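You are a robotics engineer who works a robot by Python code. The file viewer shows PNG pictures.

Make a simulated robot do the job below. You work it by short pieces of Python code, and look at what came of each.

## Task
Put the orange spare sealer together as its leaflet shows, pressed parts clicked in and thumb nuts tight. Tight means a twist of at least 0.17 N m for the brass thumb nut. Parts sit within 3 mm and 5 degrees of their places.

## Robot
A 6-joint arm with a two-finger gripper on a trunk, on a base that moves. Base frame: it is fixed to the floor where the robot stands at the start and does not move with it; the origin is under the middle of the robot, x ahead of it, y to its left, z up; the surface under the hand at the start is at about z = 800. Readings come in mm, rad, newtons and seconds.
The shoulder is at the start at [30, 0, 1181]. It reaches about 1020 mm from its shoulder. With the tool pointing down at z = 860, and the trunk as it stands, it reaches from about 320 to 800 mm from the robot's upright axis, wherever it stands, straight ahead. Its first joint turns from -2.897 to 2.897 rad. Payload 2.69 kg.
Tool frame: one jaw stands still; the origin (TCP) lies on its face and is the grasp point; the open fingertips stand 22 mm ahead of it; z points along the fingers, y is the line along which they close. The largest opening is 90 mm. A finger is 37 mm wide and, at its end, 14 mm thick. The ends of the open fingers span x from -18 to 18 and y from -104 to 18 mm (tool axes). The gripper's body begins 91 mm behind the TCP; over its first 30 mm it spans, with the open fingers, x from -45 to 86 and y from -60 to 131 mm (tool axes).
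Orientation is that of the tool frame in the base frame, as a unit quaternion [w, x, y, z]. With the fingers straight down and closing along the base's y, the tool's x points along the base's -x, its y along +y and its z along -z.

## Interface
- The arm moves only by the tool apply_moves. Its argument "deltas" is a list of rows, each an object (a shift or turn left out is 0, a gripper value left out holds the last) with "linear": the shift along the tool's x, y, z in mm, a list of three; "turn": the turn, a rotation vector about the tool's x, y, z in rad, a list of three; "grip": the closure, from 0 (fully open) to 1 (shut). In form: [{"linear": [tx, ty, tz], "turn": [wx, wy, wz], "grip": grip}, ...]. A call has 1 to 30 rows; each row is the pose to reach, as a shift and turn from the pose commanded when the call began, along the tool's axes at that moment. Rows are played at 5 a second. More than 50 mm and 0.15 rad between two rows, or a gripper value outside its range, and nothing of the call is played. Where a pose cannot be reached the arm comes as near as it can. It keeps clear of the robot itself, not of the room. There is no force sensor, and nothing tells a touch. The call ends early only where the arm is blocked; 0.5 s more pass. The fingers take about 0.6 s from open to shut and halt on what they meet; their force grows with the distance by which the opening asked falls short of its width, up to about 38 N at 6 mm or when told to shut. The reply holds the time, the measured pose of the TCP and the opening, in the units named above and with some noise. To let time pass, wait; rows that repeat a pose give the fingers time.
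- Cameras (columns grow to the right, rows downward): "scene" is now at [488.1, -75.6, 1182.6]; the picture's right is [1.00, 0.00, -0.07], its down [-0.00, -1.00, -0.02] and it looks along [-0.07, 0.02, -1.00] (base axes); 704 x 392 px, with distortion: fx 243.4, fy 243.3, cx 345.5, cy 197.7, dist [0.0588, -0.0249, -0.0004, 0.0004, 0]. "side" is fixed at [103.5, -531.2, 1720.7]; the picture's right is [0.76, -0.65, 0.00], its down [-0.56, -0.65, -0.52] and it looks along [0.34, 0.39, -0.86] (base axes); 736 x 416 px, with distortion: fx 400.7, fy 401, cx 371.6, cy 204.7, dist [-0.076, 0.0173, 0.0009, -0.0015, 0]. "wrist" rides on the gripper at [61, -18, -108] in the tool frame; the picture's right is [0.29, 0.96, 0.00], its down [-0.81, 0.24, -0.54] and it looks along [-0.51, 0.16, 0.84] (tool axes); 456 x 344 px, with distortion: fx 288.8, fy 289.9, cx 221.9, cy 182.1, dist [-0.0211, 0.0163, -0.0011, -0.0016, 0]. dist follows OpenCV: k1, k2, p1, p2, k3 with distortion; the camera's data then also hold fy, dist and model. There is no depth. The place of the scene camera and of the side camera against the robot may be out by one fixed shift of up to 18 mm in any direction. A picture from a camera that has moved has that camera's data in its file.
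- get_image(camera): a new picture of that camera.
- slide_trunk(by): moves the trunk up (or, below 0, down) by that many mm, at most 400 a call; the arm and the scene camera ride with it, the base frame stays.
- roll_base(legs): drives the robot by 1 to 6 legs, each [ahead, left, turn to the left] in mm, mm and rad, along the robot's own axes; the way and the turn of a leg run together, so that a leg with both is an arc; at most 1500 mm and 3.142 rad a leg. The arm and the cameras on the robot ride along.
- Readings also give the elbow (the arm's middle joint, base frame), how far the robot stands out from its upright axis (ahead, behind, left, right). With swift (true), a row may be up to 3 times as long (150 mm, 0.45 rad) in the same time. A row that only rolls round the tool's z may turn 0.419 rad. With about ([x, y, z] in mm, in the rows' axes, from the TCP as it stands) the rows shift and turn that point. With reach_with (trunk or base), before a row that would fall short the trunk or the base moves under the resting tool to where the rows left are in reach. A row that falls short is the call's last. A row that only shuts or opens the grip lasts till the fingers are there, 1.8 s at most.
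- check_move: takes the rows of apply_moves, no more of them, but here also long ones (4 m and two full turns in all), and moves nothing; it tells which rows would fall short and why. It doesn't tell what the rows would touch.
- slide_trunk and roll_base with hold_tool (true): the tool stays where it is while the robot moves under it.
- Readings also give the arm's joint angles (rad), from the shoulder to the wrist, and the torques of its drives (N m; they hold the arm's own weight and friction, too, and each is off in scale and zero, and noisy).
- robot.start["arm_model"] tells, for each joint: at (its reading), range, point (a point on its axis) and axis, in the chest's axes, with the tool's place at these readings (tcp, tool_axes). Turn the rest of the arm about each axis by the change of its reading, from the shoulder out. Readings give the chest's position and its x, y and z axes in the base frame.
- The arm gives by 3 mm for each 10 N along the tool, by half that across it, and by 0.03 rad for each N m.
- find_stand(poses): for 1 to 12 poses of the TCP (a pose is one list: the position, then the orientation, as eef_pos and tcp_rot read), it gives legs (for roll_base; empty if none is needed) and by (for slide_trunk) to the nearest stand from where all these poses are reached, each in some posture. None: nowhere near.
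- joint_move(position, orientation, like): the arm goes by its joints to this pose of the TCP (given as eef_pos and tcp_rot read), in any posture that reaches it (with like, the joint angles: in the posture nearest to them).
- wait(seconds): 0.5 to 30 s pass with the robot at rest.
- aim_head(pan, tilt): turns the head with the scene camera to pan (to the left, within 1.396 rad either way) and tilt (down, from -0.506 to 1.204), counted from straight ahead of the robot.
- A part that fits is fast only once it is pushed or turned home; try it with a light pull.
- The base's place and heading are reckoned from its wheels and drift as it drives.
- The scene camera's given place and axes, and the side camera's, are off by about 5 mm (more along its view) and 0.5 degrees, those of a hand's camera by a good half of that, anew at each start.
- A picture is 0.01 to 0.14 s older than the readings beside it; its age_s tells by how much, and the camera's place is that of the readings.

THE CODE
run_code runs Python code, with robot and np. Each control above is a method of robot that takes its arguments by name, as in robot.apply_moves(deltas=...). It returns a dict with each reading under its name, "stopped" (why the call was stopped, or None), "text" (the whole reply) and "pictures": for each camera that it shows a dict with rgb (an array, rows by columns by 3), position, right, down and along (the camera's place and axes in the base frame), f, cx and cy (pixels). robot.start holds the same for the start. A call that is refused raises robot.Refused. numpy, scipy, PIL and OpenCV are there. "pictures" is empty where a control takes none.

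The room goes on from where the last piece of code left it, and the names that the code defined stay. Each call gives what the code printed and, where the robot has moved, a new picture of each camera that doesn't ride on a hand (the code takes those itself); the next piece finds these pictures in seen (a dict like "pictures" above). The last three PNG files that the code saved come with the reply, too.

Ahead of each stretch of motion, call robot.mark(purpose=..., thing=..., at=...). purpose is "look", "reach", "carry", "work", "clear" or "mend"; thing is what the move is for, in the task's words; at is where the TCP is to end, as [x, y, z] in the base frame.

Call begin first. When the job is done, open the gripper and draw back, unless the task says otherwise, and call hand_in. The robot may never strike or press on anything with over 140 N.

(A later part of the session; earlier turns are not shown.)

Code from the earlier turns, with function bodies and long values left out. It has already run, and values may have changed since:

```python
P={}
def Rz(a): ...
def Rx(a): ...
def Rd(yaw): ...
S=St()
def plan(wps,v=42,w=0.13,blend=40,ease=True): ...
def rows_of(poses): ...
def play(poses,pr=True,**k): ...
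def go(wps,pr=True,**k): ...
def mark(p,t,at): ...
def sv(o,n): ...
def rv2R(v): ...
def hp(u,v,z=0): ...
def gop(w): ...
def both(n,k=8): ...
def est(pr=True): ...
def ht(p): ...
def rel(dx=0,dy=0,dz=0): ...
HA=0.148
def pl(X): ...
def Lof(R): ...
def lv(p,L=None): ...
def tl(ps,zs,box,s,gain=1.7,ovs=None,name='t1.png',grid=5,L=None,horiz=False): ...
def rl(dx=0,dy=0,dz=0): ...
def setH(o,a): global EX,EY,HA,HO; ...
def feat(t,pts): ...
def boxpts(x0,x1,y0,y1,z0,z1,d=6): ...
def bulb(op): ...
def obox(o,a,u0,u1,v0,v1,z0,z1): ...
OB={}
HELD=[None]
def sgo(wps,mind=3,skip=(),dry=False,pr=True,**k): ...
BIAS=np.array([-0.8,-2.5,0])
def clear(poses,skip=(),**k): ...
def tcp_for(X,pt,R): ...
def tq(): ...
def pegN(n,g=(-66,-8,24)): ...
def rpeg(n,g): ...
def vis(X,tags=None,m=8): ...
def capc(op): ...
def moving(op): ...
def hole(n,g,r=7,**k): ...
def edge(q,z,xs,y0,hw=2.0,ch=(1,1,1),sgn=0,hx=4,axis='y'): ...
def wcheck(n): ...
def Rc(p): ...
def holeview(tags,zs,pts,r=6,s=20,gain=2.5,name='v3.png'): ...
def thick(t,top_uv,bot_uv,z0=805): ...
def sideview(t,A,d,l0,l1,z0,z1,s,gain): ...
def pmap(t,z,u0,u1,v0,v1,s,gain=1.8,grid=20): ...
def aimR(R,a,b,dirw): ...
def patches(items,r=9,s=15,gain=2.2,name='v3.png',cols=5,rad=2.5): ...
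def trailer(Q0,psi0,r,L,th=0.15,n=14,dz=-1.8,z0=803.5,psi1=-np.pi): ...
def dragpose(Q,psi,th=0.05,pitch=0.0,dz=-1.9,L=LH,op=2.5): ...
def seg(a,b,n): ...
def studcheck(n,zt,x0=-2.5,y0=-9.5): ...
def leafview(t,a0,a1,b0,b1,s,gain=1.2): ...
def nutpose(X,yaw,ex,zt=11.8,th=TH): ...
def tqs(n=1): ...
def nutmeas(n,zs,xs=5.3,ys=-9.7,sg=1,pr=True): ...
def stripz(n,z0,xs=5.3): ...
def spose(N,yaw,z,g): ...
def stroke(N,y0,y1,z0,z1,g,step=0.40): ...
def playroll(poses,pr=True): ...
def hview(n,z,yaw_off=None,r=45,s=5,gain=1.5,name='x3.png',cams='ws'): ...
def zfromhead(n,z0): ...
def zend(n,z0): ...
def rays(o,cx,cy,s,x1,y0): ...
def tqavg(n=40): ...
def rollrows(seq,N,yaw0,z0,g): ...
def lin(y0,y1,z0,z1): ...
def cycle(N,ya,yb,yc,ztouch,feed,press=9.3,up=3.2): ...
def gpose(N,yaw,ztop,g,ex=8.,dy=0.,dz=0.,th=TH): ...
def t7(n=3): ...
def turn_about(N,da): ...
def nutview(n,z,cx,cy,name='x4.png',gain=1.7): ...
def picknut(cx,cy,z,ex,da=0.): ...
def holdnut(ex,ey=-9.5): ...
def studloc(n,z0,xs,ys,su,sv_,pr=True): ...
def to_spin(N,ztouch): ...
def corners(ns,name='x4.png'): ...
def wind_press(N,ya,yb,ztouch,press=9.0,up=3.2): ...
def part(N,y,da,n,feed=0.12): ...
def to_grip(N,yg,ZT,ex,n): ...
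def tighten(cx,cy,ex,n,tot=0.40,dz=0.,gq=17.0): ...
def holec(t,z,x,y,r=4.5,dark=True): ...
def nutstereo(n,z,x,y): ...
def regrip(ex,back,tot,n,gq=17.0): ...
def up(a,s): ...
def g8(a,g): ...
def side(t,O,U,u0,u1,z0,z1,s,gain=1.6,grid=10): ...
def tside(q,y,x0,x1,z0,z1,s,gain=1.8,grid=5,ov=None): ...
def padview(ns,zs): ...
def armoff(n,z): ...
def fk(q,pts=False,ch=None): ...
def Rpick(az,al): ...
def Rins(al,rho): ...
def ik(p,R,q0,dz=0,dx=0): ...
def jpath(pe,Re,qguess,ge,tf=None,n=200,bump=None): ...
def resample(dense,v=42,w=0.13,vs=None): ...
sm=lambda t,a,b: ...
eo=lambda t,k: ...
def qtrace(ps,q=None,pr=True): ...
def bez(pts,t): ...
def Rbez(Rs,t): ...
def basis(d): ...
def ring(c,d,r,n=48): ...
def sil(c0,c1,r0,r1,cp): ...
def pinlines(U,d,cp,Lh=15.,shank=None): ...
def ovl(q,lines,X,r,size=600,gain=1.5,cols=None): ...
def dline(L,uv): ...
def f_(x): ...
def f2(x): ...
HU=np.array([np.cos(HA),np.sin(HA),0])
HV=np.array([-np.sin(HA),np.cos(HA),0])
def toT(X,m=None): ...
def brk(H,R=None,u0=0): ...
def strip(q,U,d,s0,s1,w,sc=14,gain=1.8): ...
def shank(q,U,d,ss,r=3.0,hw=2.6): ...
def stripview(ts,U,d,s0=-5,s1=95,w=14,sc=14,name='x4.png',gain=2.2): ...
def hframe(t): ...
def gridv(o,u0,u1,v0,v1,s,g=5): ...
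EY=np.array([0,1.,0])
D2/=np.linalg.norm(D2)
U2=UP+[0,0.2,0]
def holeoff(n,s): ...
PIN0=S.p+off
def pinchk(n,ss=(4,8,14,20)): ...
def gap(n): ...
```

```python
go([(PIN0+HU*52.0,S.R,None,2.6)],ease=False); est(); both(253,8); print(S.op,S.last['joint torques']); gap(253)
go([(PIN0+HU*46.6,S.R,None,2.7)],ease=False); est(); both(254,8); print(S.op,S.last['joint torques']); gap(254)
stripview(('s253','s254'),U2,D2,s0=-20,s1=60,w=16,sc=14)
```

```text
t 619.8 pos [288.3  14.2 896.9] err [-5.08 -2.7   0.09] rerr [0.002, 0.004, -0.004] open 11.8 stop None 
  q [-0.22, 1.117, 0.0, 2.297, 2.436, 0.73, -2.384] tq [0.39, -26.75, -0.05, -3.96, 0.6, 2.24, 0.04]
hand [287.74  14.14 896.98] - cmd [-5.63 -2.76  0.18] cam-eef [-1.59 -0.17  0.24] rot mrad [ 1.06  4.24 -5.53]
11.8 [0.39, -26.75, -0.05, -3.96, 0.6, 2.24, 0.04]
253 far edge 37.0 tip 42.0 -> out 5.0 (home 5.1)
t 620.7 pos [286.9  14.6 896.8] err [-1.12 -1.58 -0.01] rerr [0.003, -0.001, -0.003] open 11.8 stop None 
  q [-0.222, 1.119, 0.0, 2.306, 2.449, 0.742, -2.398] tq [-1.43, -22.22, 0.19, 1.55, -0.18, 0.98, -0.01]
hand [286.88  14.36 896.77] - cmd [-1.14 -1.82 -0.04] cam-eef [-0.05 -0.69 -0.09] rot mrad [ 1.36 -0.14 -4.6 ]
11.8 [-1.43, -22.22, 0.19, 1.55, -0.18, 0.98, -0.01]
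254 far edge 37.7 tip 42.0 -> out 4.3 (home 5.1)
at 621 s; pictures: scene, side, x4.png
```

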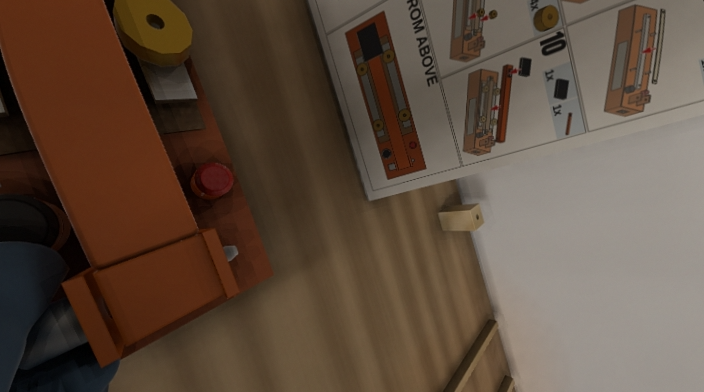

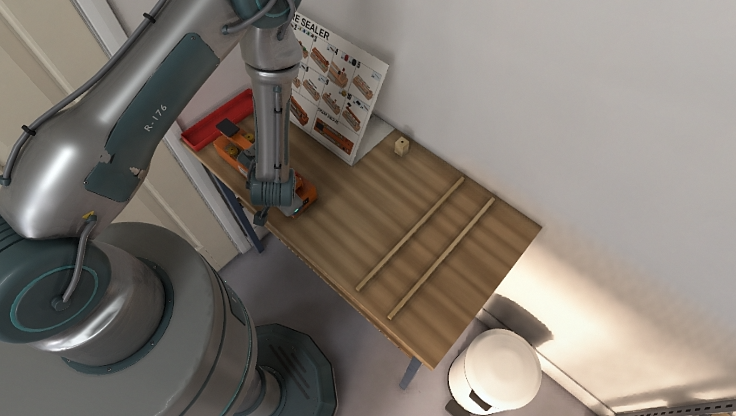

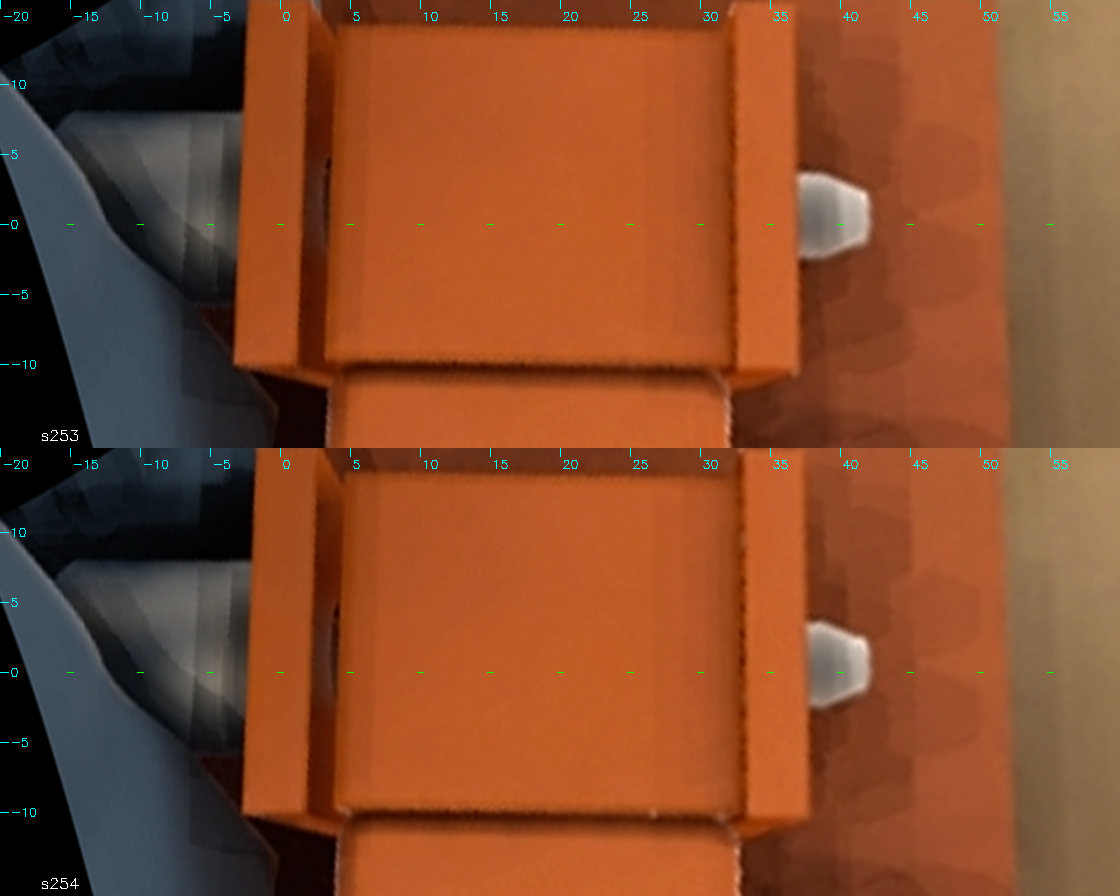

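```python
for k in P:
    if k[0]=='w' and k[1:].isdigit() and 18<=int(k[1:])<=95:
        p=P[k]; rd=p['rd']; e=np.array(rd['eef_pos']); c=p['cmd'][0]; h=p['hand'][0] if 'hand' in p else e
        print(k,'t',rd['time_s'],'cmd',c.round(1),'err',(e-c).round(1),'hz %.1f'%(0.65*e[2]+0.35*h[2]),'op',rd['opening'],'t2',rd['joint torques'][1],'t4',rd['joint torques'][3])
```

```text
w18 t 38.1 cmd [395.7 294.9 832.7] err [ 0.6  0.4 -0.2] hz 832.6 op 59.8 t2 -29.27 t4 -5.98
w19 t 39.1 cmd [395.7 294.9 832.7] err [ 0.5  0.8 -0.3] hz 832.6 op 55.8 t2 -28.11 t4 -5.47
w20 t 41.9 cmd [304.  147.7 856. ] err [-1.6 -0.7  1. ] hz 856.6 op 55.8 t2 -25.28 t4 -4.67
w21 t 43.5 cmd [303.8 148.8 834. ] err [-0.2 -0.2  9.1] hz 843.2 op 55.8 t2 -14.69 t4 -3.42
w22 t 45.2 cmd [303.8 148.8 846.5] err [-1.1 -0.4  0.3] hz 847.0 op 55.8 t2 -26.74 t4 -3.89
w23 t 48.5 cmd [303.8 148.8 826. ] err [-1.1 -1.5 15.9] hz 841.9 op 55.8 t2 -9.11 t4 -2.46
w24 t 49.7 cmd [303.8 148.8 845.5] err [-0.4 -0.5  0.1] hz 845.6 op 55.8 t2 -26.23 t4 -4.75
w25 t 54.5 cmd [ 342.6 -120.   869.5] err [-0.7  1.8 -2.4] hz 867.2 op 23.4 t2 -22.26 t4 -2.45
w26 t 55.5 cmd [ 341.2 -120.8  833.7] err [-0.  -0.9 -1.1] hz 832.7 op 21.0 t2 -23.04 t4 -2.52
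w27 t 56.2 cmd [ 342.2 -119.   833.7] err [-0.5  0.1 -1.8] hz 832.2 op 12.0 t2 -23.3 t4 -3.77
w28 t 62.5 cmd [324.4  14.5 886. ] err [-1.8 -2.6  0.7] hz 886.3 op 12.0 t2 -22.15 t4 -3.91
w29 t 64.0 cmd [325.   16.6 852. ] err [-0.8 -0.9  1. ] hz 853.3 op 12.0 t2 -20.16 t4 -2.49
w30 t 65.2 cmd [323.4  19.  852.6] err [ 0.5 -1.2  0.2] hz 852.8 op 12.0 t2 -22.99 t4 -2.48
w31 t 66.5 cmd [323.4  19.  844.6] err [-0.6 -1.1  1.9] hz 846.6 op 11.5 t2 -20.63 t4 -3.98
w32 t 67.6 cmd [323.4  19.  832.5] err [-0.9 -1.7  9.4] hz 842.2 op 11.5 t2 -12.02 t4 -1.31
w33 t 68.6 cmd [323.4  19.  845. ] err [-1.5 -1.7 -1.2] hz 843.5 op 11.5 t2 -26.62 t4 -3.07
w34 t 69.3 cmd [323.4  19.  847.5] err [-1.6 -0.2 -1.2] hz 846.5 op 11.5 t2 -24.72 t4 -3.13
w35 t 72.9 cmd [322.9  18.2 835. ] err [ 1.8 -1.4  6.6] hz 841.9 op 11.5 t2 -14.94 t4 -1.93
w36 t 77.6 cmd [309.7  19.4 888. ] err [-0.9 -2.5  0.6] hz 888.5 op 24.2 t2 -21.36 t4 -4.09
w37 t 79.5 cmd [309.8  23.2 845.5] err [-0.  -2.3 -0.8] hz 844.7 op 24.2 t2 -22.88 t4 -3.38
w38 t 81.7 cmd [311.9  20.5 845.5] err [-1.4 -0.8 -0.2] hz 845.3 op 20.3 t2 -22.6 t4 -2.12
w39 t 83.0 cmd [311.9  20.5 834. ] err [-0.4 -1.3  9.8] hz 844.1 op 20.3 t2 -11.2 t4 -1.86
w40 t 84.1 cmd [311.9  20.5 848. ] err [-0.9 -0.7 -1.6] hz 846.3 op 20.3 t2 -24.58 t4 -1.53
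w41 t 86.5 cmd [311.9  21.3 857. ] err [-1.  -1.2 -1. ] hz 856.5 op 20.3 t2 -23.07 t4 -3.15
w42 t 89.6 cmd [312.   20.3 832. ] err [ 0.1 -1.7 12. ] hz 844.2 op 20.3 t2 -9.16 t4 -0.65
w43 t 94.2 cmd [312.   20.2 824. ] err [-0.6 -1.4 15.7] hz 840.0 op 21.2 t2 -4.24 t4 0.33
w44 t 96.0 cmd [312.   20.2 846.3] err [-0.4 -1.4 -0.1] hz 846.2 op 20.2 t2 -23.28 t4 -2.61
w45 t 101.0 cmd [312.   20.2 834. ] err [ 1.6 -0.3  9.7] hz 843.8 op 20.2 t2 -11.94 t4 0.58
w46 t 102.2 cmd [312.   20.2 846. ] err [ 0.3 -1.7 -0.6] hz 845.1 op 20.2 t2 -25.26 t4 -1.92
w47 t 108.0 cmd [458.6  24.7 874. ] err [-0.5 -1.2  0. ] hz 874.2 op 45.7 t2 -26.41 t4 -6.11
w48 t 109.3 cmd [460.5  27.  837.3] err [-0.2 -1.6 -0.8] hz 836.5 op 42.6 t2 -28.25 t4 -5.08
w49 t 110.2 cmd [460.4  28.  837.3] err [ 0.1 -2.2 -0.7] hz 836.9 op 34.4 t2 -28.65 t4 -5.13
w50 t 112.6 cmd [318.5  48.3 861. ] err [ 0.1 -1.8  0.5] hz 861.8 op 34.4 t2 -23.54 t4 -3.48
w51 t 114.9 cmd [319.6  49.6 836. ] err [-0.7 -1.7  9.9] hz 846.3 op 34.4 t2 -12.16 t4 -2.36
w52 t 115.8 cmd [319.6  49.6 848.3] err [-0.6 -1.4 -2.2] hz 846.4 op 34.4 t2 -25.95 t4 -4.07
w53 t 119.9 cmd [319.3  49.6 847.2] err [-0.4  0.  -0.8] hz 846.5 op 34.4 t2 -24.68 t4 -4.05
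w54 t 122.3 cmd [319.4  48.8 919.2] err [-1.6 -2.7  0.6] hz 919.5 op 39.6 t2 -22.01 t4 -5.08
w55 t 126.2 cmd [ 635.5 -278.6  880. ] err [-1.5 -2.1 -1.4] hz 879.0 op 30.4 t2 -33.44 t4 -8.68
w56 t 127.2 cmd [ 665.8 -274.8  837.7] err [-1.1 -2.6 -0.3] hz 837.4 op 30.4 t2 -35.22 t4 -8.28
w57 t 127.9 cmd [ 668.1 -274.6  837. ] err [-1.4 -3.8  0.1] hz 837.4 op 0.0 t2 -32.92 t4 -8.81
w58 t 129.4 cmd [ 631.6 -279.1  832. ] err [-1.2 -2.3 -1.6] hz 831.0 op 59.1 t2 -33.72 t4 -8.61
w59 t 130.7 cmd [ 634.4 -278.8  831.3] err [-0.5 -3.4 -0.3] hz 831.7 op 50.1 t2 -29.41 t4 -6.01
w60 t 132.2 cmd [ 628.4 -279.5  876.3] err [-1.5 -3.3 -1. ] hz 874.7 op 50.1 t2 -36.44 t4 -9.55
w61 t 136.7 cmd [289.6 153.  915. ] err [ 0.3 -2.7  1.6] hz 916.6 op 49.6 t2 -25.25 t4 -6.82
w62 t 137.8 cmd [261.4 146.7 901.5] err [-1.5 -1.4 -0.1] hz 901.6 op 49.6 t2 -25.12 t4 -5.19
w63 t 138.7 cmd [261.1 146.2 894.5] err [-0.4 -1.6  0.8] hz 895.7 op 49.6 t2 -24.32 t4 -5.29
w64 t 140.0 cmd [261.1 146.2 879. ] err [-1.2 -2.5  2. ] hz 880.7 op 50.0 t2 -24.16 t4 -5.02
w65 t 144.5 cmd [611.1 -68.6 849.2] err [-1.2 -3.1  0.5] hz 849.7 op 20.8 t2 -33.98 t4 -8.25
w66 t 147.5 cmd [295.3  70.7 915. ] err [ 0.9 -1.2  0.2] hz 915.0 op 61.7 t2 -20.84 t4 -4.56
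w67 t 150.0 cmd [299.5  71.7 881.4] err [ 0.3 -2.9  0.9] hz 882.0 op 49.5 t2 -22.22 t4 -3.65
w68 t 152.9 cmd [263.5 159.3 880.4] err [ 1.3 -7.6  1.1] hz 881.8 op 49.5 t2 -25.06 t4 -8.0
w69 t 153.8 cmd [263.  154.1 881.2] err [-0.5 -0.3  1.6] hz 882.5 op 57.6 t2 -23.0 t4 -4.07
w70 t 158.2 cmd [612.8 -67.9 841.7] err [-1.7 -0.8  0.2] hz 841.5 op 20.9 t2 -34.52 t4 -8.94
w71 t 159.2 cmd [614.  -68.8 825.1] err [-1.1 -1.2 -0.8] hz 824.7 op 20.9 t2 -34.46 t4 -7.91
w72 t 160.5 cmd [615.4 -69.1 825.1] err [ 0.3 -2.   0.1] hz 825.2 op 12.0 t2 -33.15 t4 -8.39
w73 t 165.7 cmd [361.1  59.6 919. ] err [-0.8 -1.4  2.1] hz 920.6 op 11.7 t2 -24.73 t4 -5.83
w74 t 167.0 cmd [360.1  49.3 898.5] err [-0.8 -1.7 -0. ] hz 898.6 op 11.7 t2 -25.22 t4 -4.68
w75 t 168.0 cmd [360.   49.9 890.5] err [-0.  -2.1  4.9] hz 895.9 op 11.7 t2 -19.74 t4 -4.41
w76 t 169.3 cmd [359.5  51.1 892.8] err [-0.3 -1.6 -0.6] hz 893.0 op 11.7 t2 -24.88 t4 -5.04
w77 t 170.3 cmd [359.5  51.1 881.3] err [-0.9 -0.9  6.1] hz 887.7 op 11.0 t2 -17.91 t4 -3.33
w78 t 171.9 cmd [359.5  51.1 890. ] err [-0.  -2.8 -0.7] hz 889.7 op 11.7 t2 -26.1 t4 -4.87
w79 t 173.3 cmd [359.7  50.2 887.5] err [-1.3 -3.3  0.3] hz 887.9 op 18.6 t2 -25.07 t4 -4.87
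w80 t 176.9 cmd [ 472.4 -198.4  841.7] err [-0.4 -2.6 -0.9] hz 841.0 op 27.6 t2 -27.47 t4 -5.93
w81 t 179.5 cmd [ 473.1 -196.2  825.4] err [-2.6 -2.6  0.2] hz 825.4 op 19.4 t2 -27.35 t4 -5.25
w82 t 183.1 cmd [275.2  37.3 913.7] err [-0.9 -1.9  0.2] hz 913.7 op 19.4 t2 -21.68 t4 -4.69
w83 t 184.2 cmd [284.5  35.2 897.7] err [-0.6 -1.8  0.5] hz 898.5 op 19.4 t2 -21.91 t4 -4.25
w84 t 185.3 cmd [284.4  35.5 891.2] err [-1.3 -2.2  1.4] hz 892.8 op 19.4 t2 -21.48 t4 -3.5
w85 t 186.6 cmd [284.4  35.5 878.5] err [-0.6 -2.4  9.3] hz 888.1 op 19.4 t2 -13.07 t4 -2.12
w86 t 187.7 cmd [284.4  35.5 889.6] err [-0.6 -1.5  0. ] hz 889.4 op 19.4 t2 -23.01 t4 -3.13
w87 t 189.2 cmd [284.4  34.5 887.5] err [-0.  -1.4 -0.1] hz 887.9 op 25.5 t2 -22.16 t4 -3.66
w88 t 195.3 cmd [ 430.4 -293.5  855.7] err [-0.3 -3.3 -1.2] hz 854.7 op 29.7 t2 -27.32 t4 -5.18
w89 t 197.8 cmd [ 433.  -294.8  837. ] err [-0.2 -0.1  0. ] hz 837.1 op 19.0 t2 -25.81 t4 -5.19
w90 t 200.9 cmd [ 463.9 -296.1  834.5] err [-1.5 -1.4  0. ] hz 835.1 op 19.0 t2 -25.44 t4 -4.62
w91 t 203.7 cmd [ 310.8 -314.6  842.7] err [-1.9 -1.1 -2.4] hz 841.0 op 22.1 t2 -23.65 t4 -2.52
w92 t 205.8 cmd [ 314.6 -316.6  827.5] err [-0.3 -1.2  1.2] hz 828.6 op 10.1 t2 -22.62 t4 -2.1
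w93 t 207.5 cmd [ 314.3 -316.2  823.3] err [-2.2 -2.1 -0.6] hz 823.1 op 19.9 t2 -24.51 t4 -2.44
w94 t 208.3 cmd [ 314.3 -316.2  823.3] err [-2.3 -1.7 -0.8] hz 822.9 op 13.6 t2 -23.8 t4 -3.54
w95 t 209.5 cmd [ 314.3 -316.2  845.3] err [-1.6 -1.4  0.3] hz 845.4 op 13.6 t2 -24.13 t4 -2.93
at 621 s; pictures: none, as the robot has not moved
```

```python
mark('mend','hinge pin',PIN0+HU*3)
go([(PIN0+HU*3,S.R,None,9)]); est(); both(255,10); print(S.op,S.last['joint torques'])
holeoff(255,45)
stripview(('w255','s255'),U2,D2,s0=10,s1=90,w=13,sc=17)
```

```text
t 622.2 pos [242.5   7.7 896.4] err [-2.32 -2.64 -0.41] rerr [0.003, -0.001, -0.003] open 11.8 stop None 
  q [-0.237, 1.148, 0.0, 2.407, 2.536, 0.85, -2.503] tq [-1.74, -21.89, 0.16, 2.67, -0.32, 0.85, 0.06]
hand [242.68   7.73 896.38] - cmd [-2.14 -2.61 -0.43] cam-eef [ 0.52  0.08 -0.07] rot mrad [ 0.5   0.05 -5.68]
11.8 [-1.74, -21.89, 0.16, 2.67, -0.32, 0.85, 0.06]
w255 n [ 0.07 -0.99  0.12] world [ 0.11 -0.81 -0.58] centres [-0.12 -0.13 -0.13 -0.19 -0.28] fit [-0.0098, 0.0452]
s255 n [-0.12 -0.81 -0.57] world [ 0.13 -0.98  0.15] centres [0.82 0.8  0.72 0.65 0.61 0.61] fit [-0.0083, 0.8442]
at 622 s; pictures: scene, side, x4.png
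```

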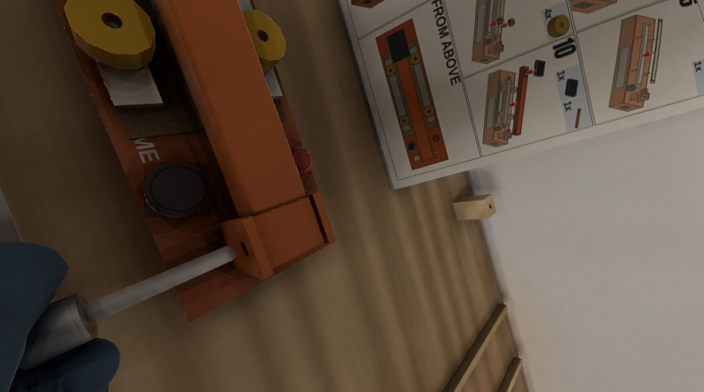

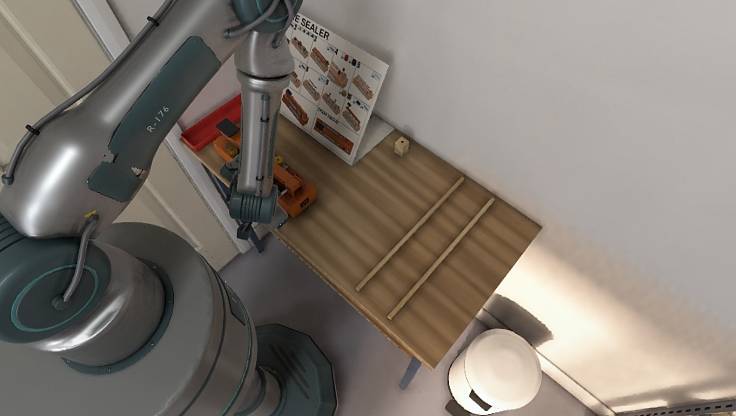

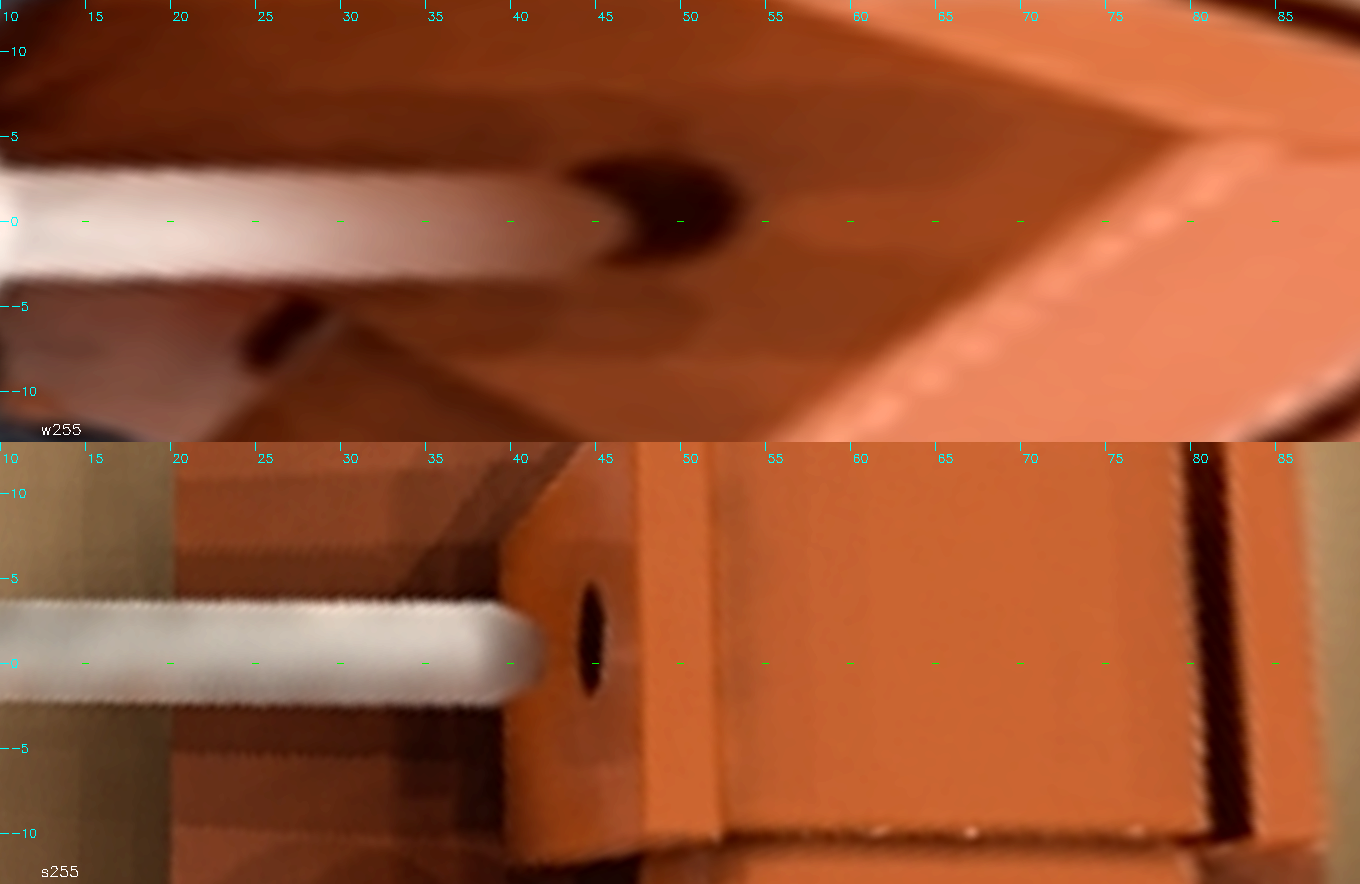

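```python
PIN1=PIN0+S.R@(-0.7*EY)
mark('work','hinge pin',PIN1+HU*48)
go([(PIN1+HU*4.5,S.R,None,2),(PIN1+HU*16,S.R,None,4),(PIN1+HU*38,S.R,None,7),(PIN1+HU*46.3,S.R,None,3)],ease=False,blend=0.5); est(); both(256,8); print(S.op,S.last['joint torques']); gap(256)
stripview(('s252','s256'),U2,D2,s0=-20,s1=60,w=16,sc=14)
```

```text
t 624.5 pos [286.   12.3 896.6] err [-1.84 -3.23  0.12] rerr [0.003, 0.001, -0.003] open 11.8 stop None 
  q [-0.218, 1.121, 0.0, 2.306, 2.445, 0.742, -2.402] tq [-0.52, -23.07, 0.37, 1.49, 0.09, 0.75, -0.01]
hand [285.95  12.7  896.64] - cmd [-1.89 -2.83  0.16] cam-eef [-0.15  1.15  0.12] rot mrad [ 1.94  0.25 -3.49]
11.8 [-0.52, -23.07, 0.37, 1.49, 0.09, 0.75, -0.01]
256 far edge 38.9 tip 42.1 -> out 3.2 (home 5.1)
at 625 s; pictures: scene, side, x4.png
```

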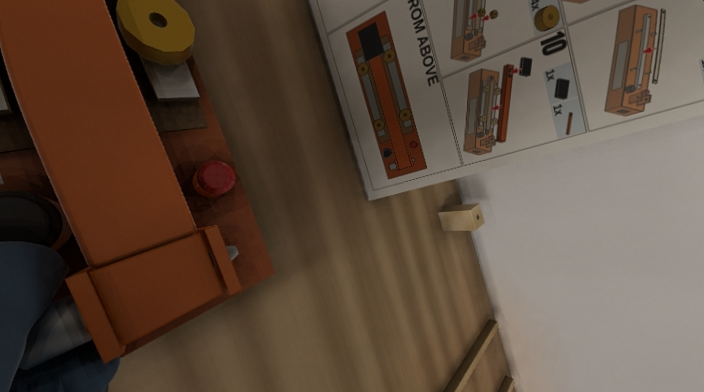

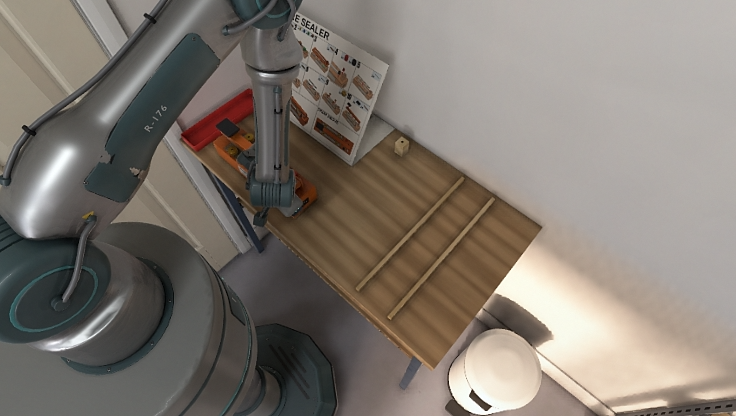

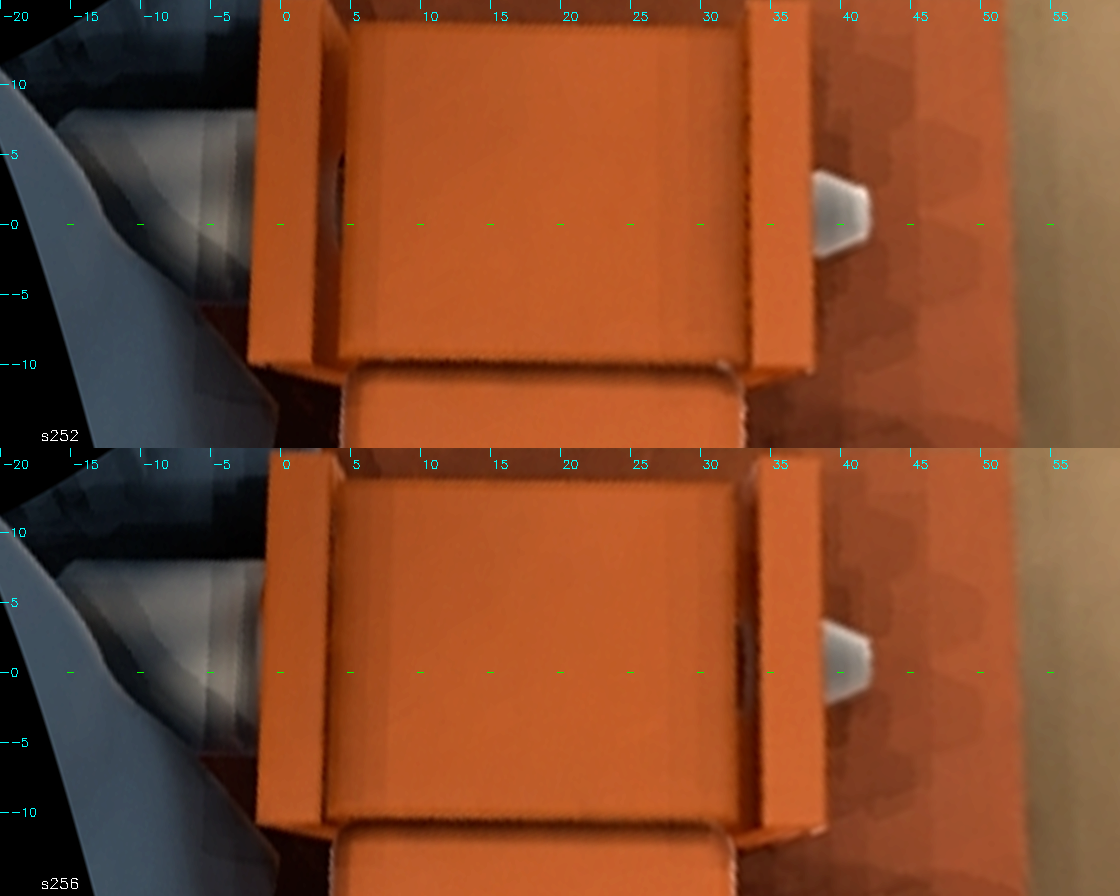

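```python
go([(PIN1+HU*52.5,S.R,None,2.1)],ease=False); est(); both(257,8); print(S.op,S.last['joint torques']); gap(257)
go([(PIN1+HU*47.2,S.R,None,2.7)],ease=False); est(); both(258,8); print(S.op,S.last['joint torques']); gap(258)
stripview(('s257','s258'),U2,D2,s0=-20,s1=60,w=16,sc=14)
```

```text
t 625.3 pos [287.   13.4 897.1] err [-6.98 -2.96  0.62] rerr [0.0, 0.004, -0.005] open 11.8 stop None 
  q [-0.218, 1.119, 0.0, 2.297, 2.436, 0.73, -2.386] tq [0.9, -27.11, 0.13, -4.19, 0.9, 2.05, 0.06]
hand [287.41  13.6  897.04] - cmd [-6.57 -2.75  0.56] cam-eef [ 1.16  0.58 -0.17] rot mrad [ 0.85  4.32 -3.33]
11.8 [0.9, -27.11, 0.13, -4.19, 0.9, 2.05, 0.06]
257 far edge 37.1 tip 42.1 -> out 5.0 (home 5.1)
t 625.9 pos [287.   13.3 897. ] err [-1.73 -2.35  0.52] rerr [0.001, -0.0, -0.006] open 11.8 stop None 
  q [-0.218, 1.119, 0.0, 2.3, 2.442, 0.737, -2.395] tq [0.27, -23.07, 0.45, 0.61, 0.07, 1.08, 0.04]
hand [287.41  13.13 896.85] - cmd [-1.32 -2.52  0.37] cam-eef [ 1.17 -0.5  -0.42] rot mrad [ 1.28  2.73 -4.74]
11.8 [0.27, -23.07, 0.45, 0.61, 0.07, 1.08, 0.04]
258 far edge 37.4 tip 42.3 -> out 4.9 (home 5.1)
at 626 s; pictures: scene, side, x4.png
```

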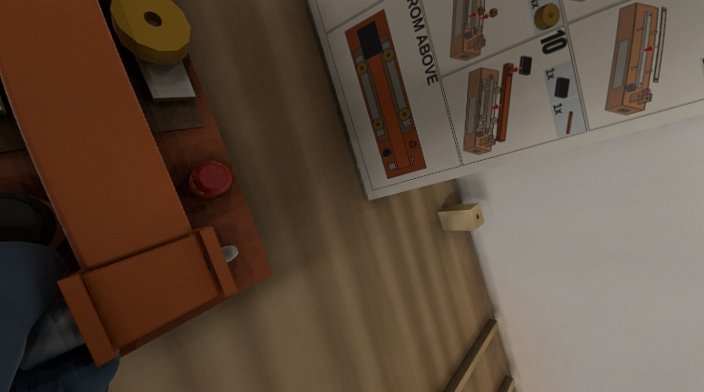

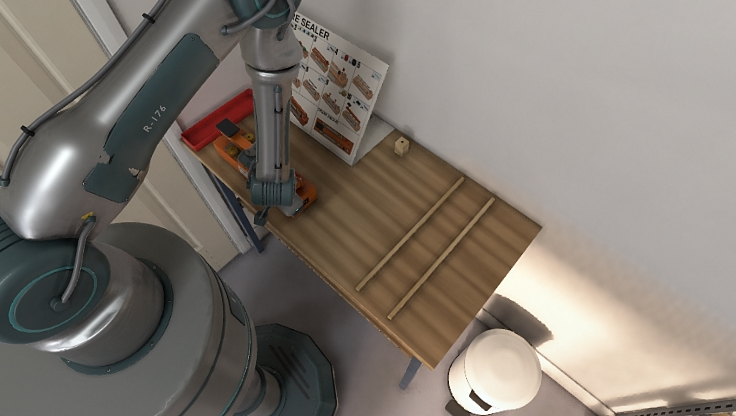

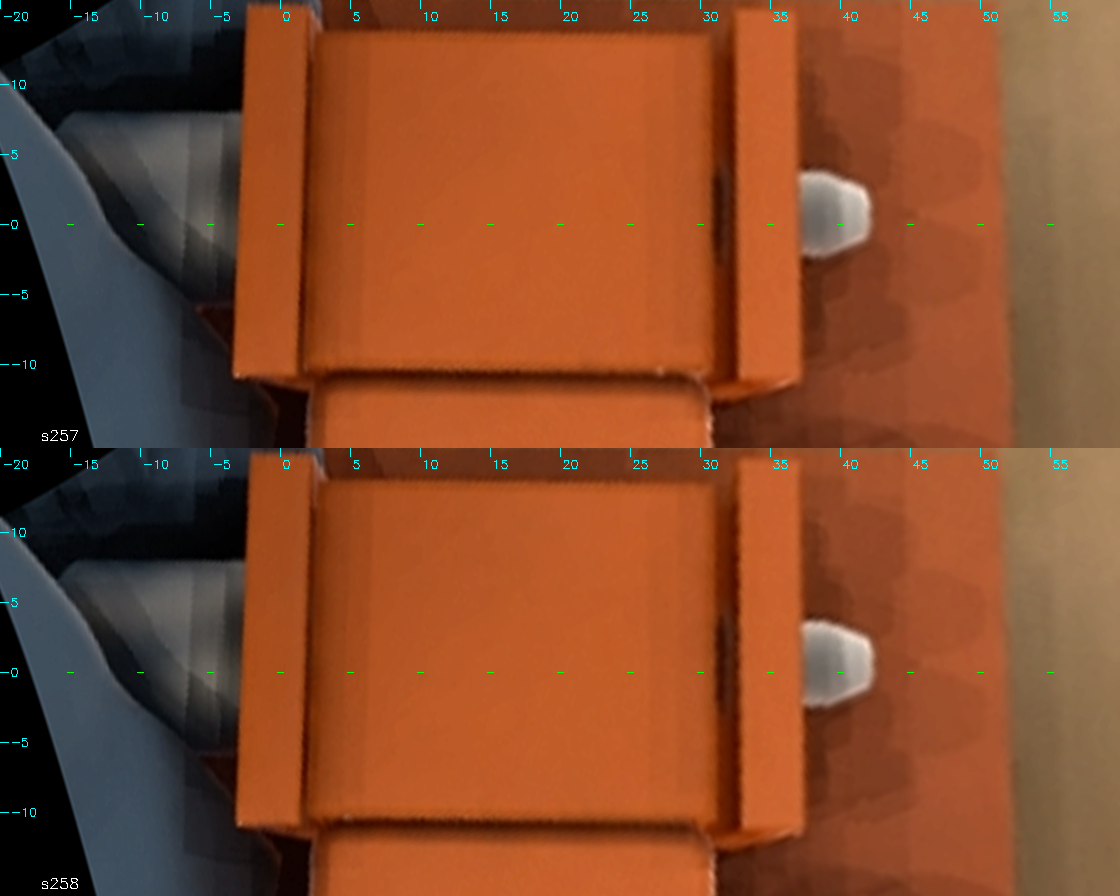

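```python
go([(PIN1+HU*44.9,S.R,None,2.3)],ease=False); est(); both(259,8); print(S.op,S.last['joint torques'],S.last['elbow']); gap(259)
stripview(('s258','s259'),U2,D2,s0=-20,s1=60,w=16,sc=14)
```

```text
t 626.5 pos [284.9  15.1 896.7] err [-1.55 -0.24  0.22] rerr [0.003, -0.0, -0.005] open 11.8 stop None 
  q [-0.22, 1.121, 0.0, 2.307, 2.452, 0.745, -2.403] tq [-0.76, -22.43, 0.39, 1.71, -0.23, 0.88, 0.06]
hand [284.97  14.83 896.82] - cmd [-1.48 -0.51  0.34] cam-eef [ 0.2  -0.77  0.36] rot mrad [ 2.03 -0.14 -3.8 ]
11.8 [-0.76, -22.43, 0.39, 1.71, -0.23, 0.88, 0.06] [300.6, -86.5, 1471.2]
259 far edge 39.7 tip 42.1 -> out 2.4 (home 5.1)
at 627 s; pictures: scene, side, x4.png
```

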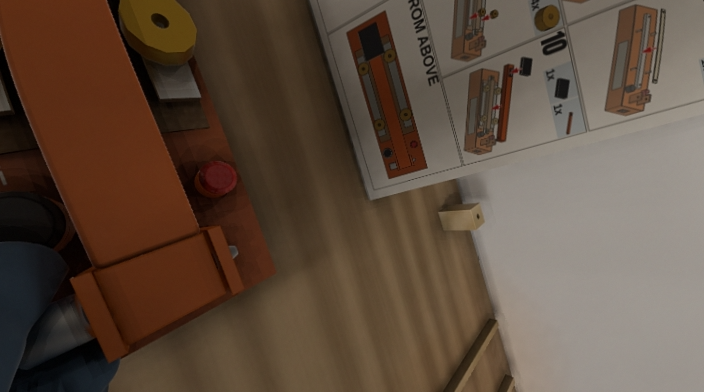

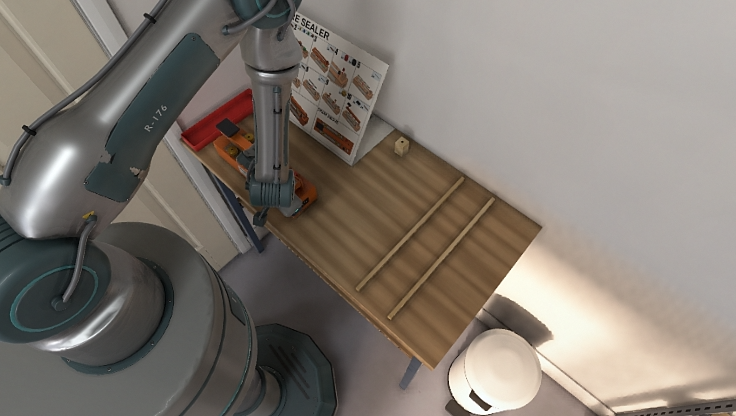

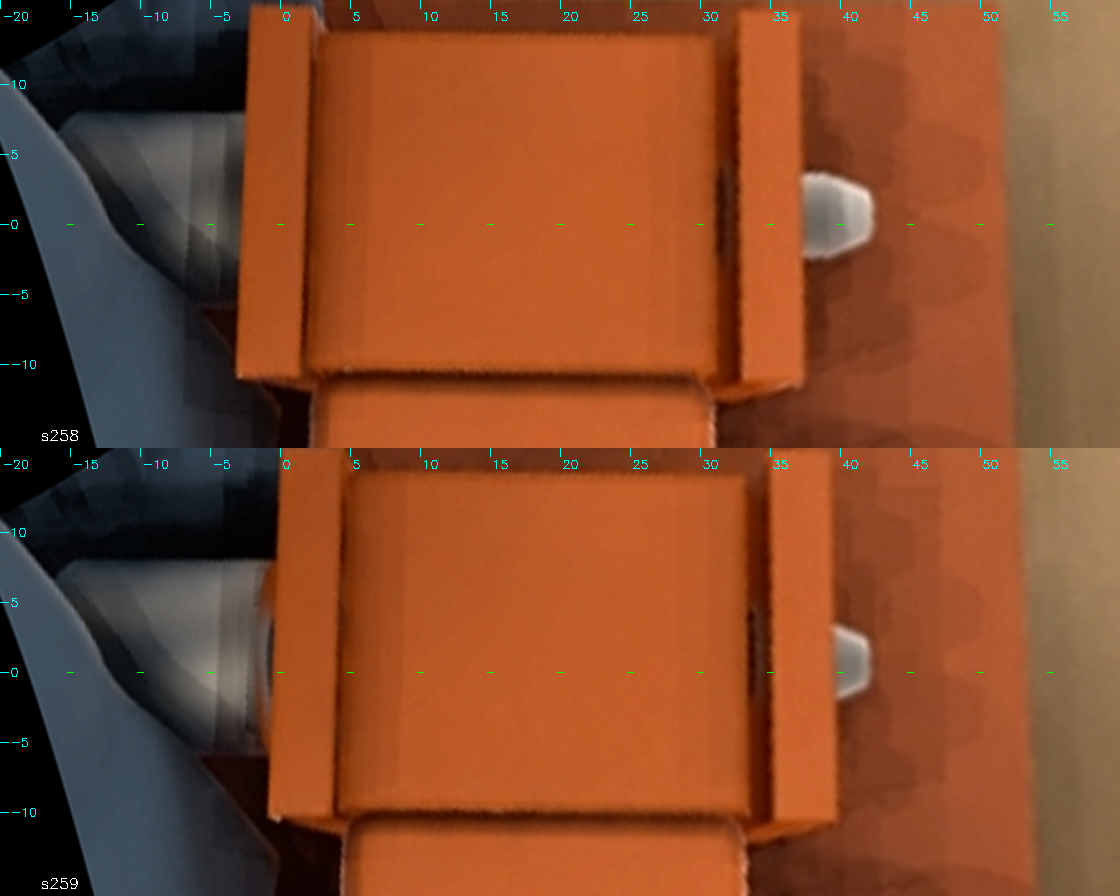

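```python
B=np.array([287.3,13.3,896.9])+S.R@(U2-0.45*D2); print(B,(B-hp(0,0,0))@Rz(HA))
ZU=np.array([0,0,1.]); RHO2=0.45; TH2=0.31
Rro=rv2R(HU*RHO2); UPD=Rro@ZU; XD=Rro@HV
RQ=Rro@Rd(HA-np.pi/2)@Rx(-TH2); print(RQ.T@HU,RQ.T@UPD)
corner=B+HU*36-HV*12+ZU*11; hc=(corner-B)@UPD; print('corner height',hc,'x',(corner-B)@XD)
# fixed tip 8.5 above the pin axis, pad plane through the corner
tipq=B+HU*(36+(hc-8.5)*np.tan(TH2))+UPD*8.5-XD*2.5
pq=tcp_for(tipq,np.array([0,0,22.]),RQ); print(pq)
for op in (50,52,54,64):
    c=pq+BIAS+RQ@capc(op)-B; print(op,'capsule u %.1f h %.1f'%(c@HU,c@UPD))
u0=(B-hp(0,0,0))@HU+18; print('hinge moved in u by',u0)
OB['pinhead']=obox(B,HA,-17.5,0,-7,7,B[2]-7,B[2]+7); OB['pintip']=obox(B,HA,36,42,-3,3,B[2]-3,B[2]+3)
HELD[0]=None
hq=pq+HU*4+UPD*12
wps=[(rel(0,2,-3),S.R,gop(24),6),(rel(0,3,-30),S.R,gop(34),14),(hq+UPD*22,RQ,gop(66),30),(hq,RQ,gop(66),12)]
ps=plan(wps,blend=10,w=0.135); clear(ps,lim=40,top_=10); qt=qtrace(ps,pr=False); print(len(ps),robot.check_move(deltas=rows_of(ps))['text'])
sp,sR,sg=S.p,S.R,S.g; S.p,S.R,S.g=hq,RQ,gop(66); clear([(pq+HU*0.8,RQ,gop(62))],top_=8); S.p,S.R,S.g=sp,sR,sg
```

```text
[310.47  13.13 890.98] [ -16.06 -153.92  890.98]
[0.   0.95 0.31] [-0.    0.31 -0.95]
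corner height 15.124504535214209 x -6.02074435300859
[344.42   4.91 916.41]
50 capsule u -19.7 h 2.0
52 capsule u -21.6 h 1.6
54 capsule u -23.6 h 1.2
64 capsule u -33.7 h 0.0
hinge moved in u by 1.941542410967969
clearance: ['fixed/pinhead -1.3 @2/17', 'fixed/brkN 1.7 @1/17', 'moving/brkN 3.4 @1/17', 'fixed/knob 4.2 @1/17', 'moving/pinhead 5.3 @1/17', 'fixed/arm 5.6 @1/17', 'moving/housing 6.3 @1/17', 'moving/arm 7.8 @1/17', 'fixed/brkF 8.5 @17/17', 'fixed/housing 15.0 @1/17']
max step [0.02 0.03 0.   0.03 0.03 0.01 0.14] min [-0.22  0.98  0.    2.23  2.33  0.6  -2.39] max [-0.15  1.12  0.    2.35  2.44  0.73 -0.71]
17 every row is in reach
clearance: ['fixed/brkF 2.0 @1/1', 'fixed/pintip 4.6 @1/1', 'moving/pinhead 6.5 @1/1', 'fixed/arm 7.1 @1/1', 'moving/knob 14.4 @1/1', 'moving/housing 14.6 @1/1', 'moving/brkN 22.1 @1/1']
at 627 s; pictures: scene, side
```

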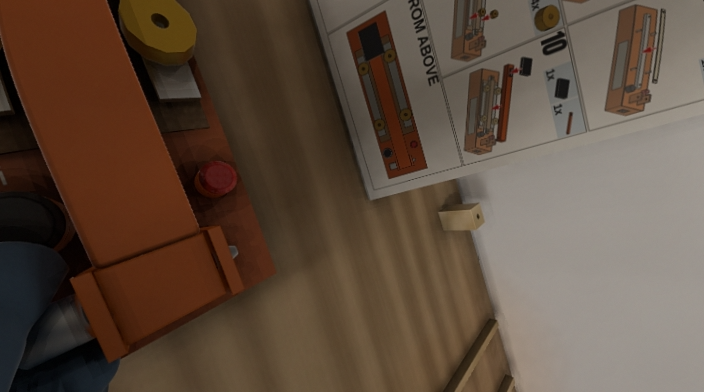

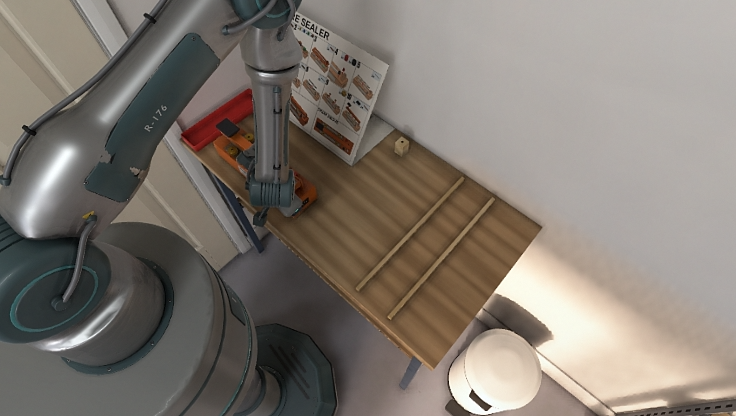

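```python
mark('reach','hinge pin',pq)
play([(S.p,S.R,gop(22))]+ps); est(); both(260,10); print(S.op,S.last['joint torques'])
def hinge_lines(Bt,R,out=0.):
    u,v,z=HU@R,HV@R,ZU@R
    c=lambda a,b,e: Bt+u*a+v*b+z*e
    L=[]
    for a0,a1 in((0,4),(32,36)): L+=[np.array([c(a0,-12,11),c(a1,-12,11),c(a1,12,11),c(a0,12,11),c(a0,-12,11)])]
    L+=[np.array([c(36,-12,-29),c(36,-12,11)]),np.array([c(36,12,-29),c(36,12,11)]),np.array([c(0,-12,-29),c(0,-12,11)])]
    return L,(Bt-u*out,u)
def hingeview(n,Bt,out,name='x4.png',r=48):
    ims=[]
    for t in('w%d'%n,'s%d'%n):
        q=ht(P[t]); L,(Ux,ux)=hinge_lines(Bt,P[t]['cmd'][1],out)
        dd,a,b=ux,np.cross(ux,[1.,0,0]),None; a/=np.linalg.norm(a); b=np.cross(dd,a); tt=np.linspace(0,2*np.pi,49)[:,None]; rg=lambda c,r_: c+r_*(np.cos(tt)*a+np.sin(tt)*b)
        L+=[rg(Ux,7),rg(Ux-ux*13.3,7),rg(Ux-ux*14.5,5.8),rg(Ux+ux*42,1.6),rg(Bt+ux*36,3)]
        ims.append(ovl(q,L,Bt+ux*14,r,740,1.9))
    sv(np.hstack(ims),name)
m,_=est(False); Bt=(B-m)@S.R; print(Bt)
hingeview(260,Bt,2.5)
```

```text
t 631.2 pos [348.   -1.5 928. ] err [-1.08 -1.77  0.79] rerr [0.001, 0.002, -0.001] open 65.1 stop None 
  q [-0.169, 1.019, 0.0, 2.244, 2.381, 0.627, -0.726] tq [-0.61, -23.65, 0.62, -0.55, -0.11, 0.83, 0.05]
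hand [347.83  -1.95 927.81] - cmd [-1.25 -2.22  0.6 ] cam-eef [-0.48 -1.28 -0.53] rot mrad [ 4.35  0.53 -4.06]
65.1 [-0.61, -23.65, 0.62, -0.55, -0.11, 0.83, 0.05]
[  1.94 -46.1   29.17]
at 631 s; pictures: scene, side, x4.png
```

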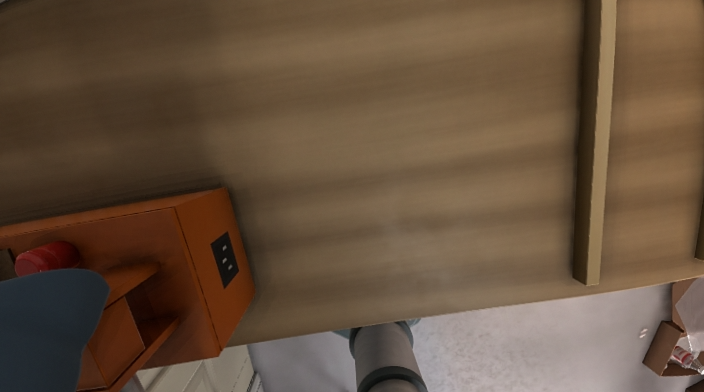

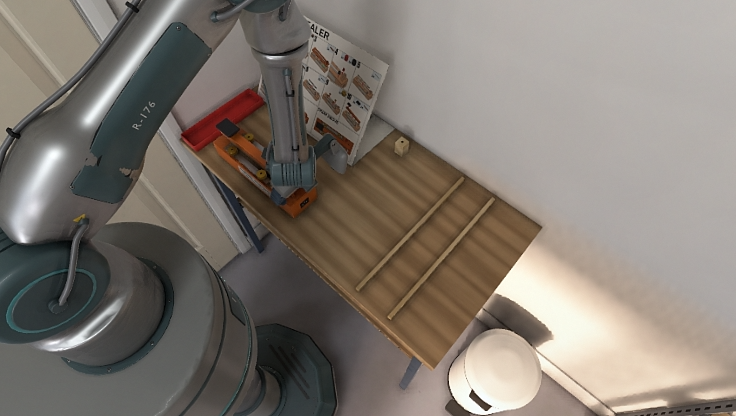

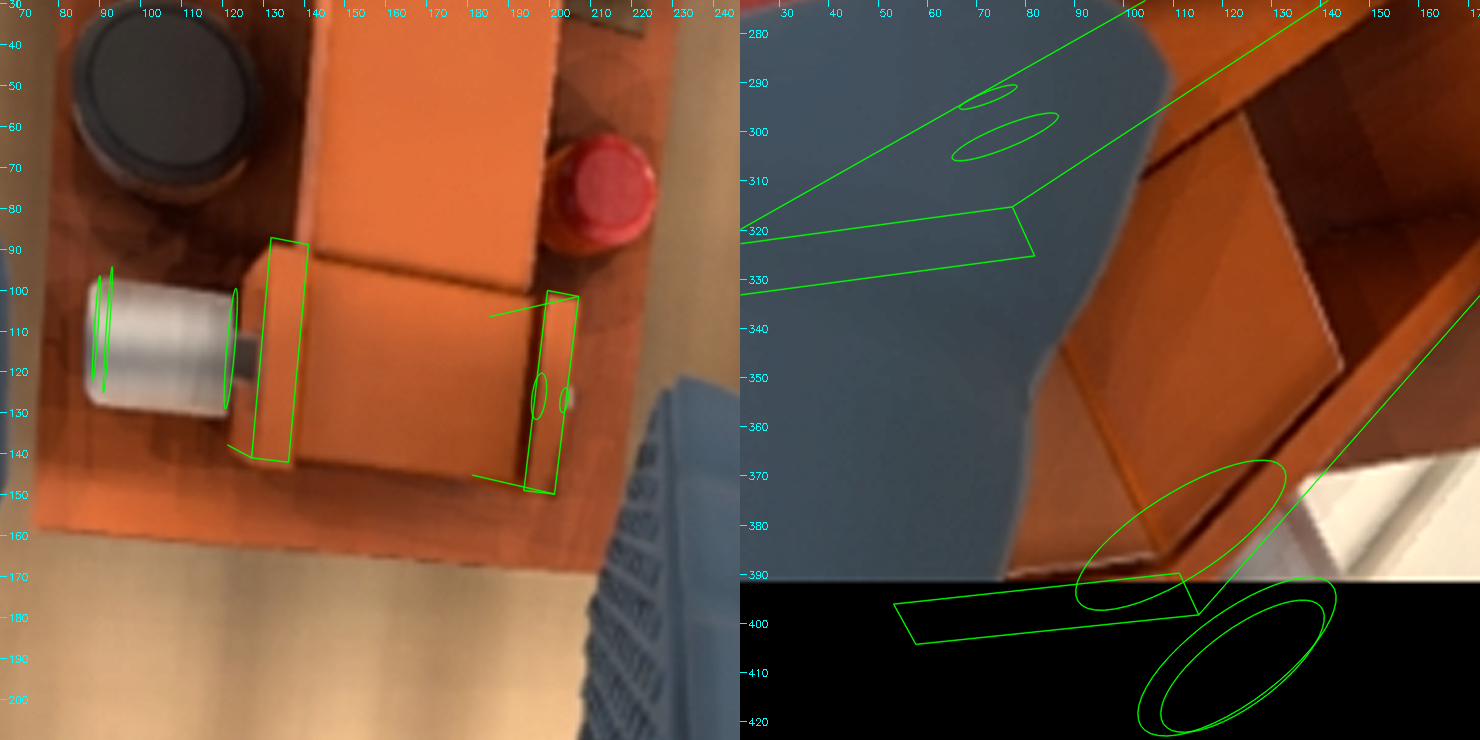

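```python
mark('work','hinge pin',pq)
pe=pq+HU*0.9-UPD*0.5
ps=plan([(pe+HU*2.5+UPD*2,RQ,gop(65),5),(pe,RQ,gop(62),3)],blend=1.5)
play(ps); est(); both(261,6); print(S.op,S.last['joint torques'])
play([(pe,RQ,gop(54)),(pe,RQ,gop(49)),(pe,RQ,gop(42)),(pe,RQ,gop(42))]); m,_=est(); both(262,8); print(S.op,S.last['joint torques'])
hingeview(262,(B-m)@S.R,0)
```

```text
t 632.7 pos [344.1   1.9 915.7] err [-1.18 -3.35 -0.26] rerr [0.003, 0.004, -0.003] open 61.9 stop None 
  q [-0.185, 1.049, 0.0, 2.234, 2.414, 0.642, -0.745] tq [-1.06, -23.69, 0.43, -0.09, -0.07, 0.79, 0.01]
hand [344.21   2.37 916.07] - cmd [-1.07 -2.88  0.11] cam-eef [0.31 1.33 1.05] rot mrad [ 2.    1.42 -4.52]
61.9 [-1.06, -23.69, 0.43, -0.09, -0.07, 0.79, 0.01]
t 638.9 pos [343.8   1.5 915.5] err [-1.48 -3.75 -0.46] rerr [0.0, 0.005, 0.001] open 51.1 stop None 
  q [-0.185, 1.049, 0.0, 2.232, 2.407, 0.637, -0.744] tq [-1.79, -23.37, -0.1, -0.85, -0.21, 1.04, 0.06]
hand [343.33   1.86 915.72] - cmd [-1.95 -3.39 -0.24] cam-eef [-1.34  1.03  0.63] rot mrad [-0.43  3.91  0.77]
51.1 [-1.79, -23.37, -0.1, -0.85, -0.21, 1.04, 0.06]
at 639 s; pictures: scene, side, x4.png
```

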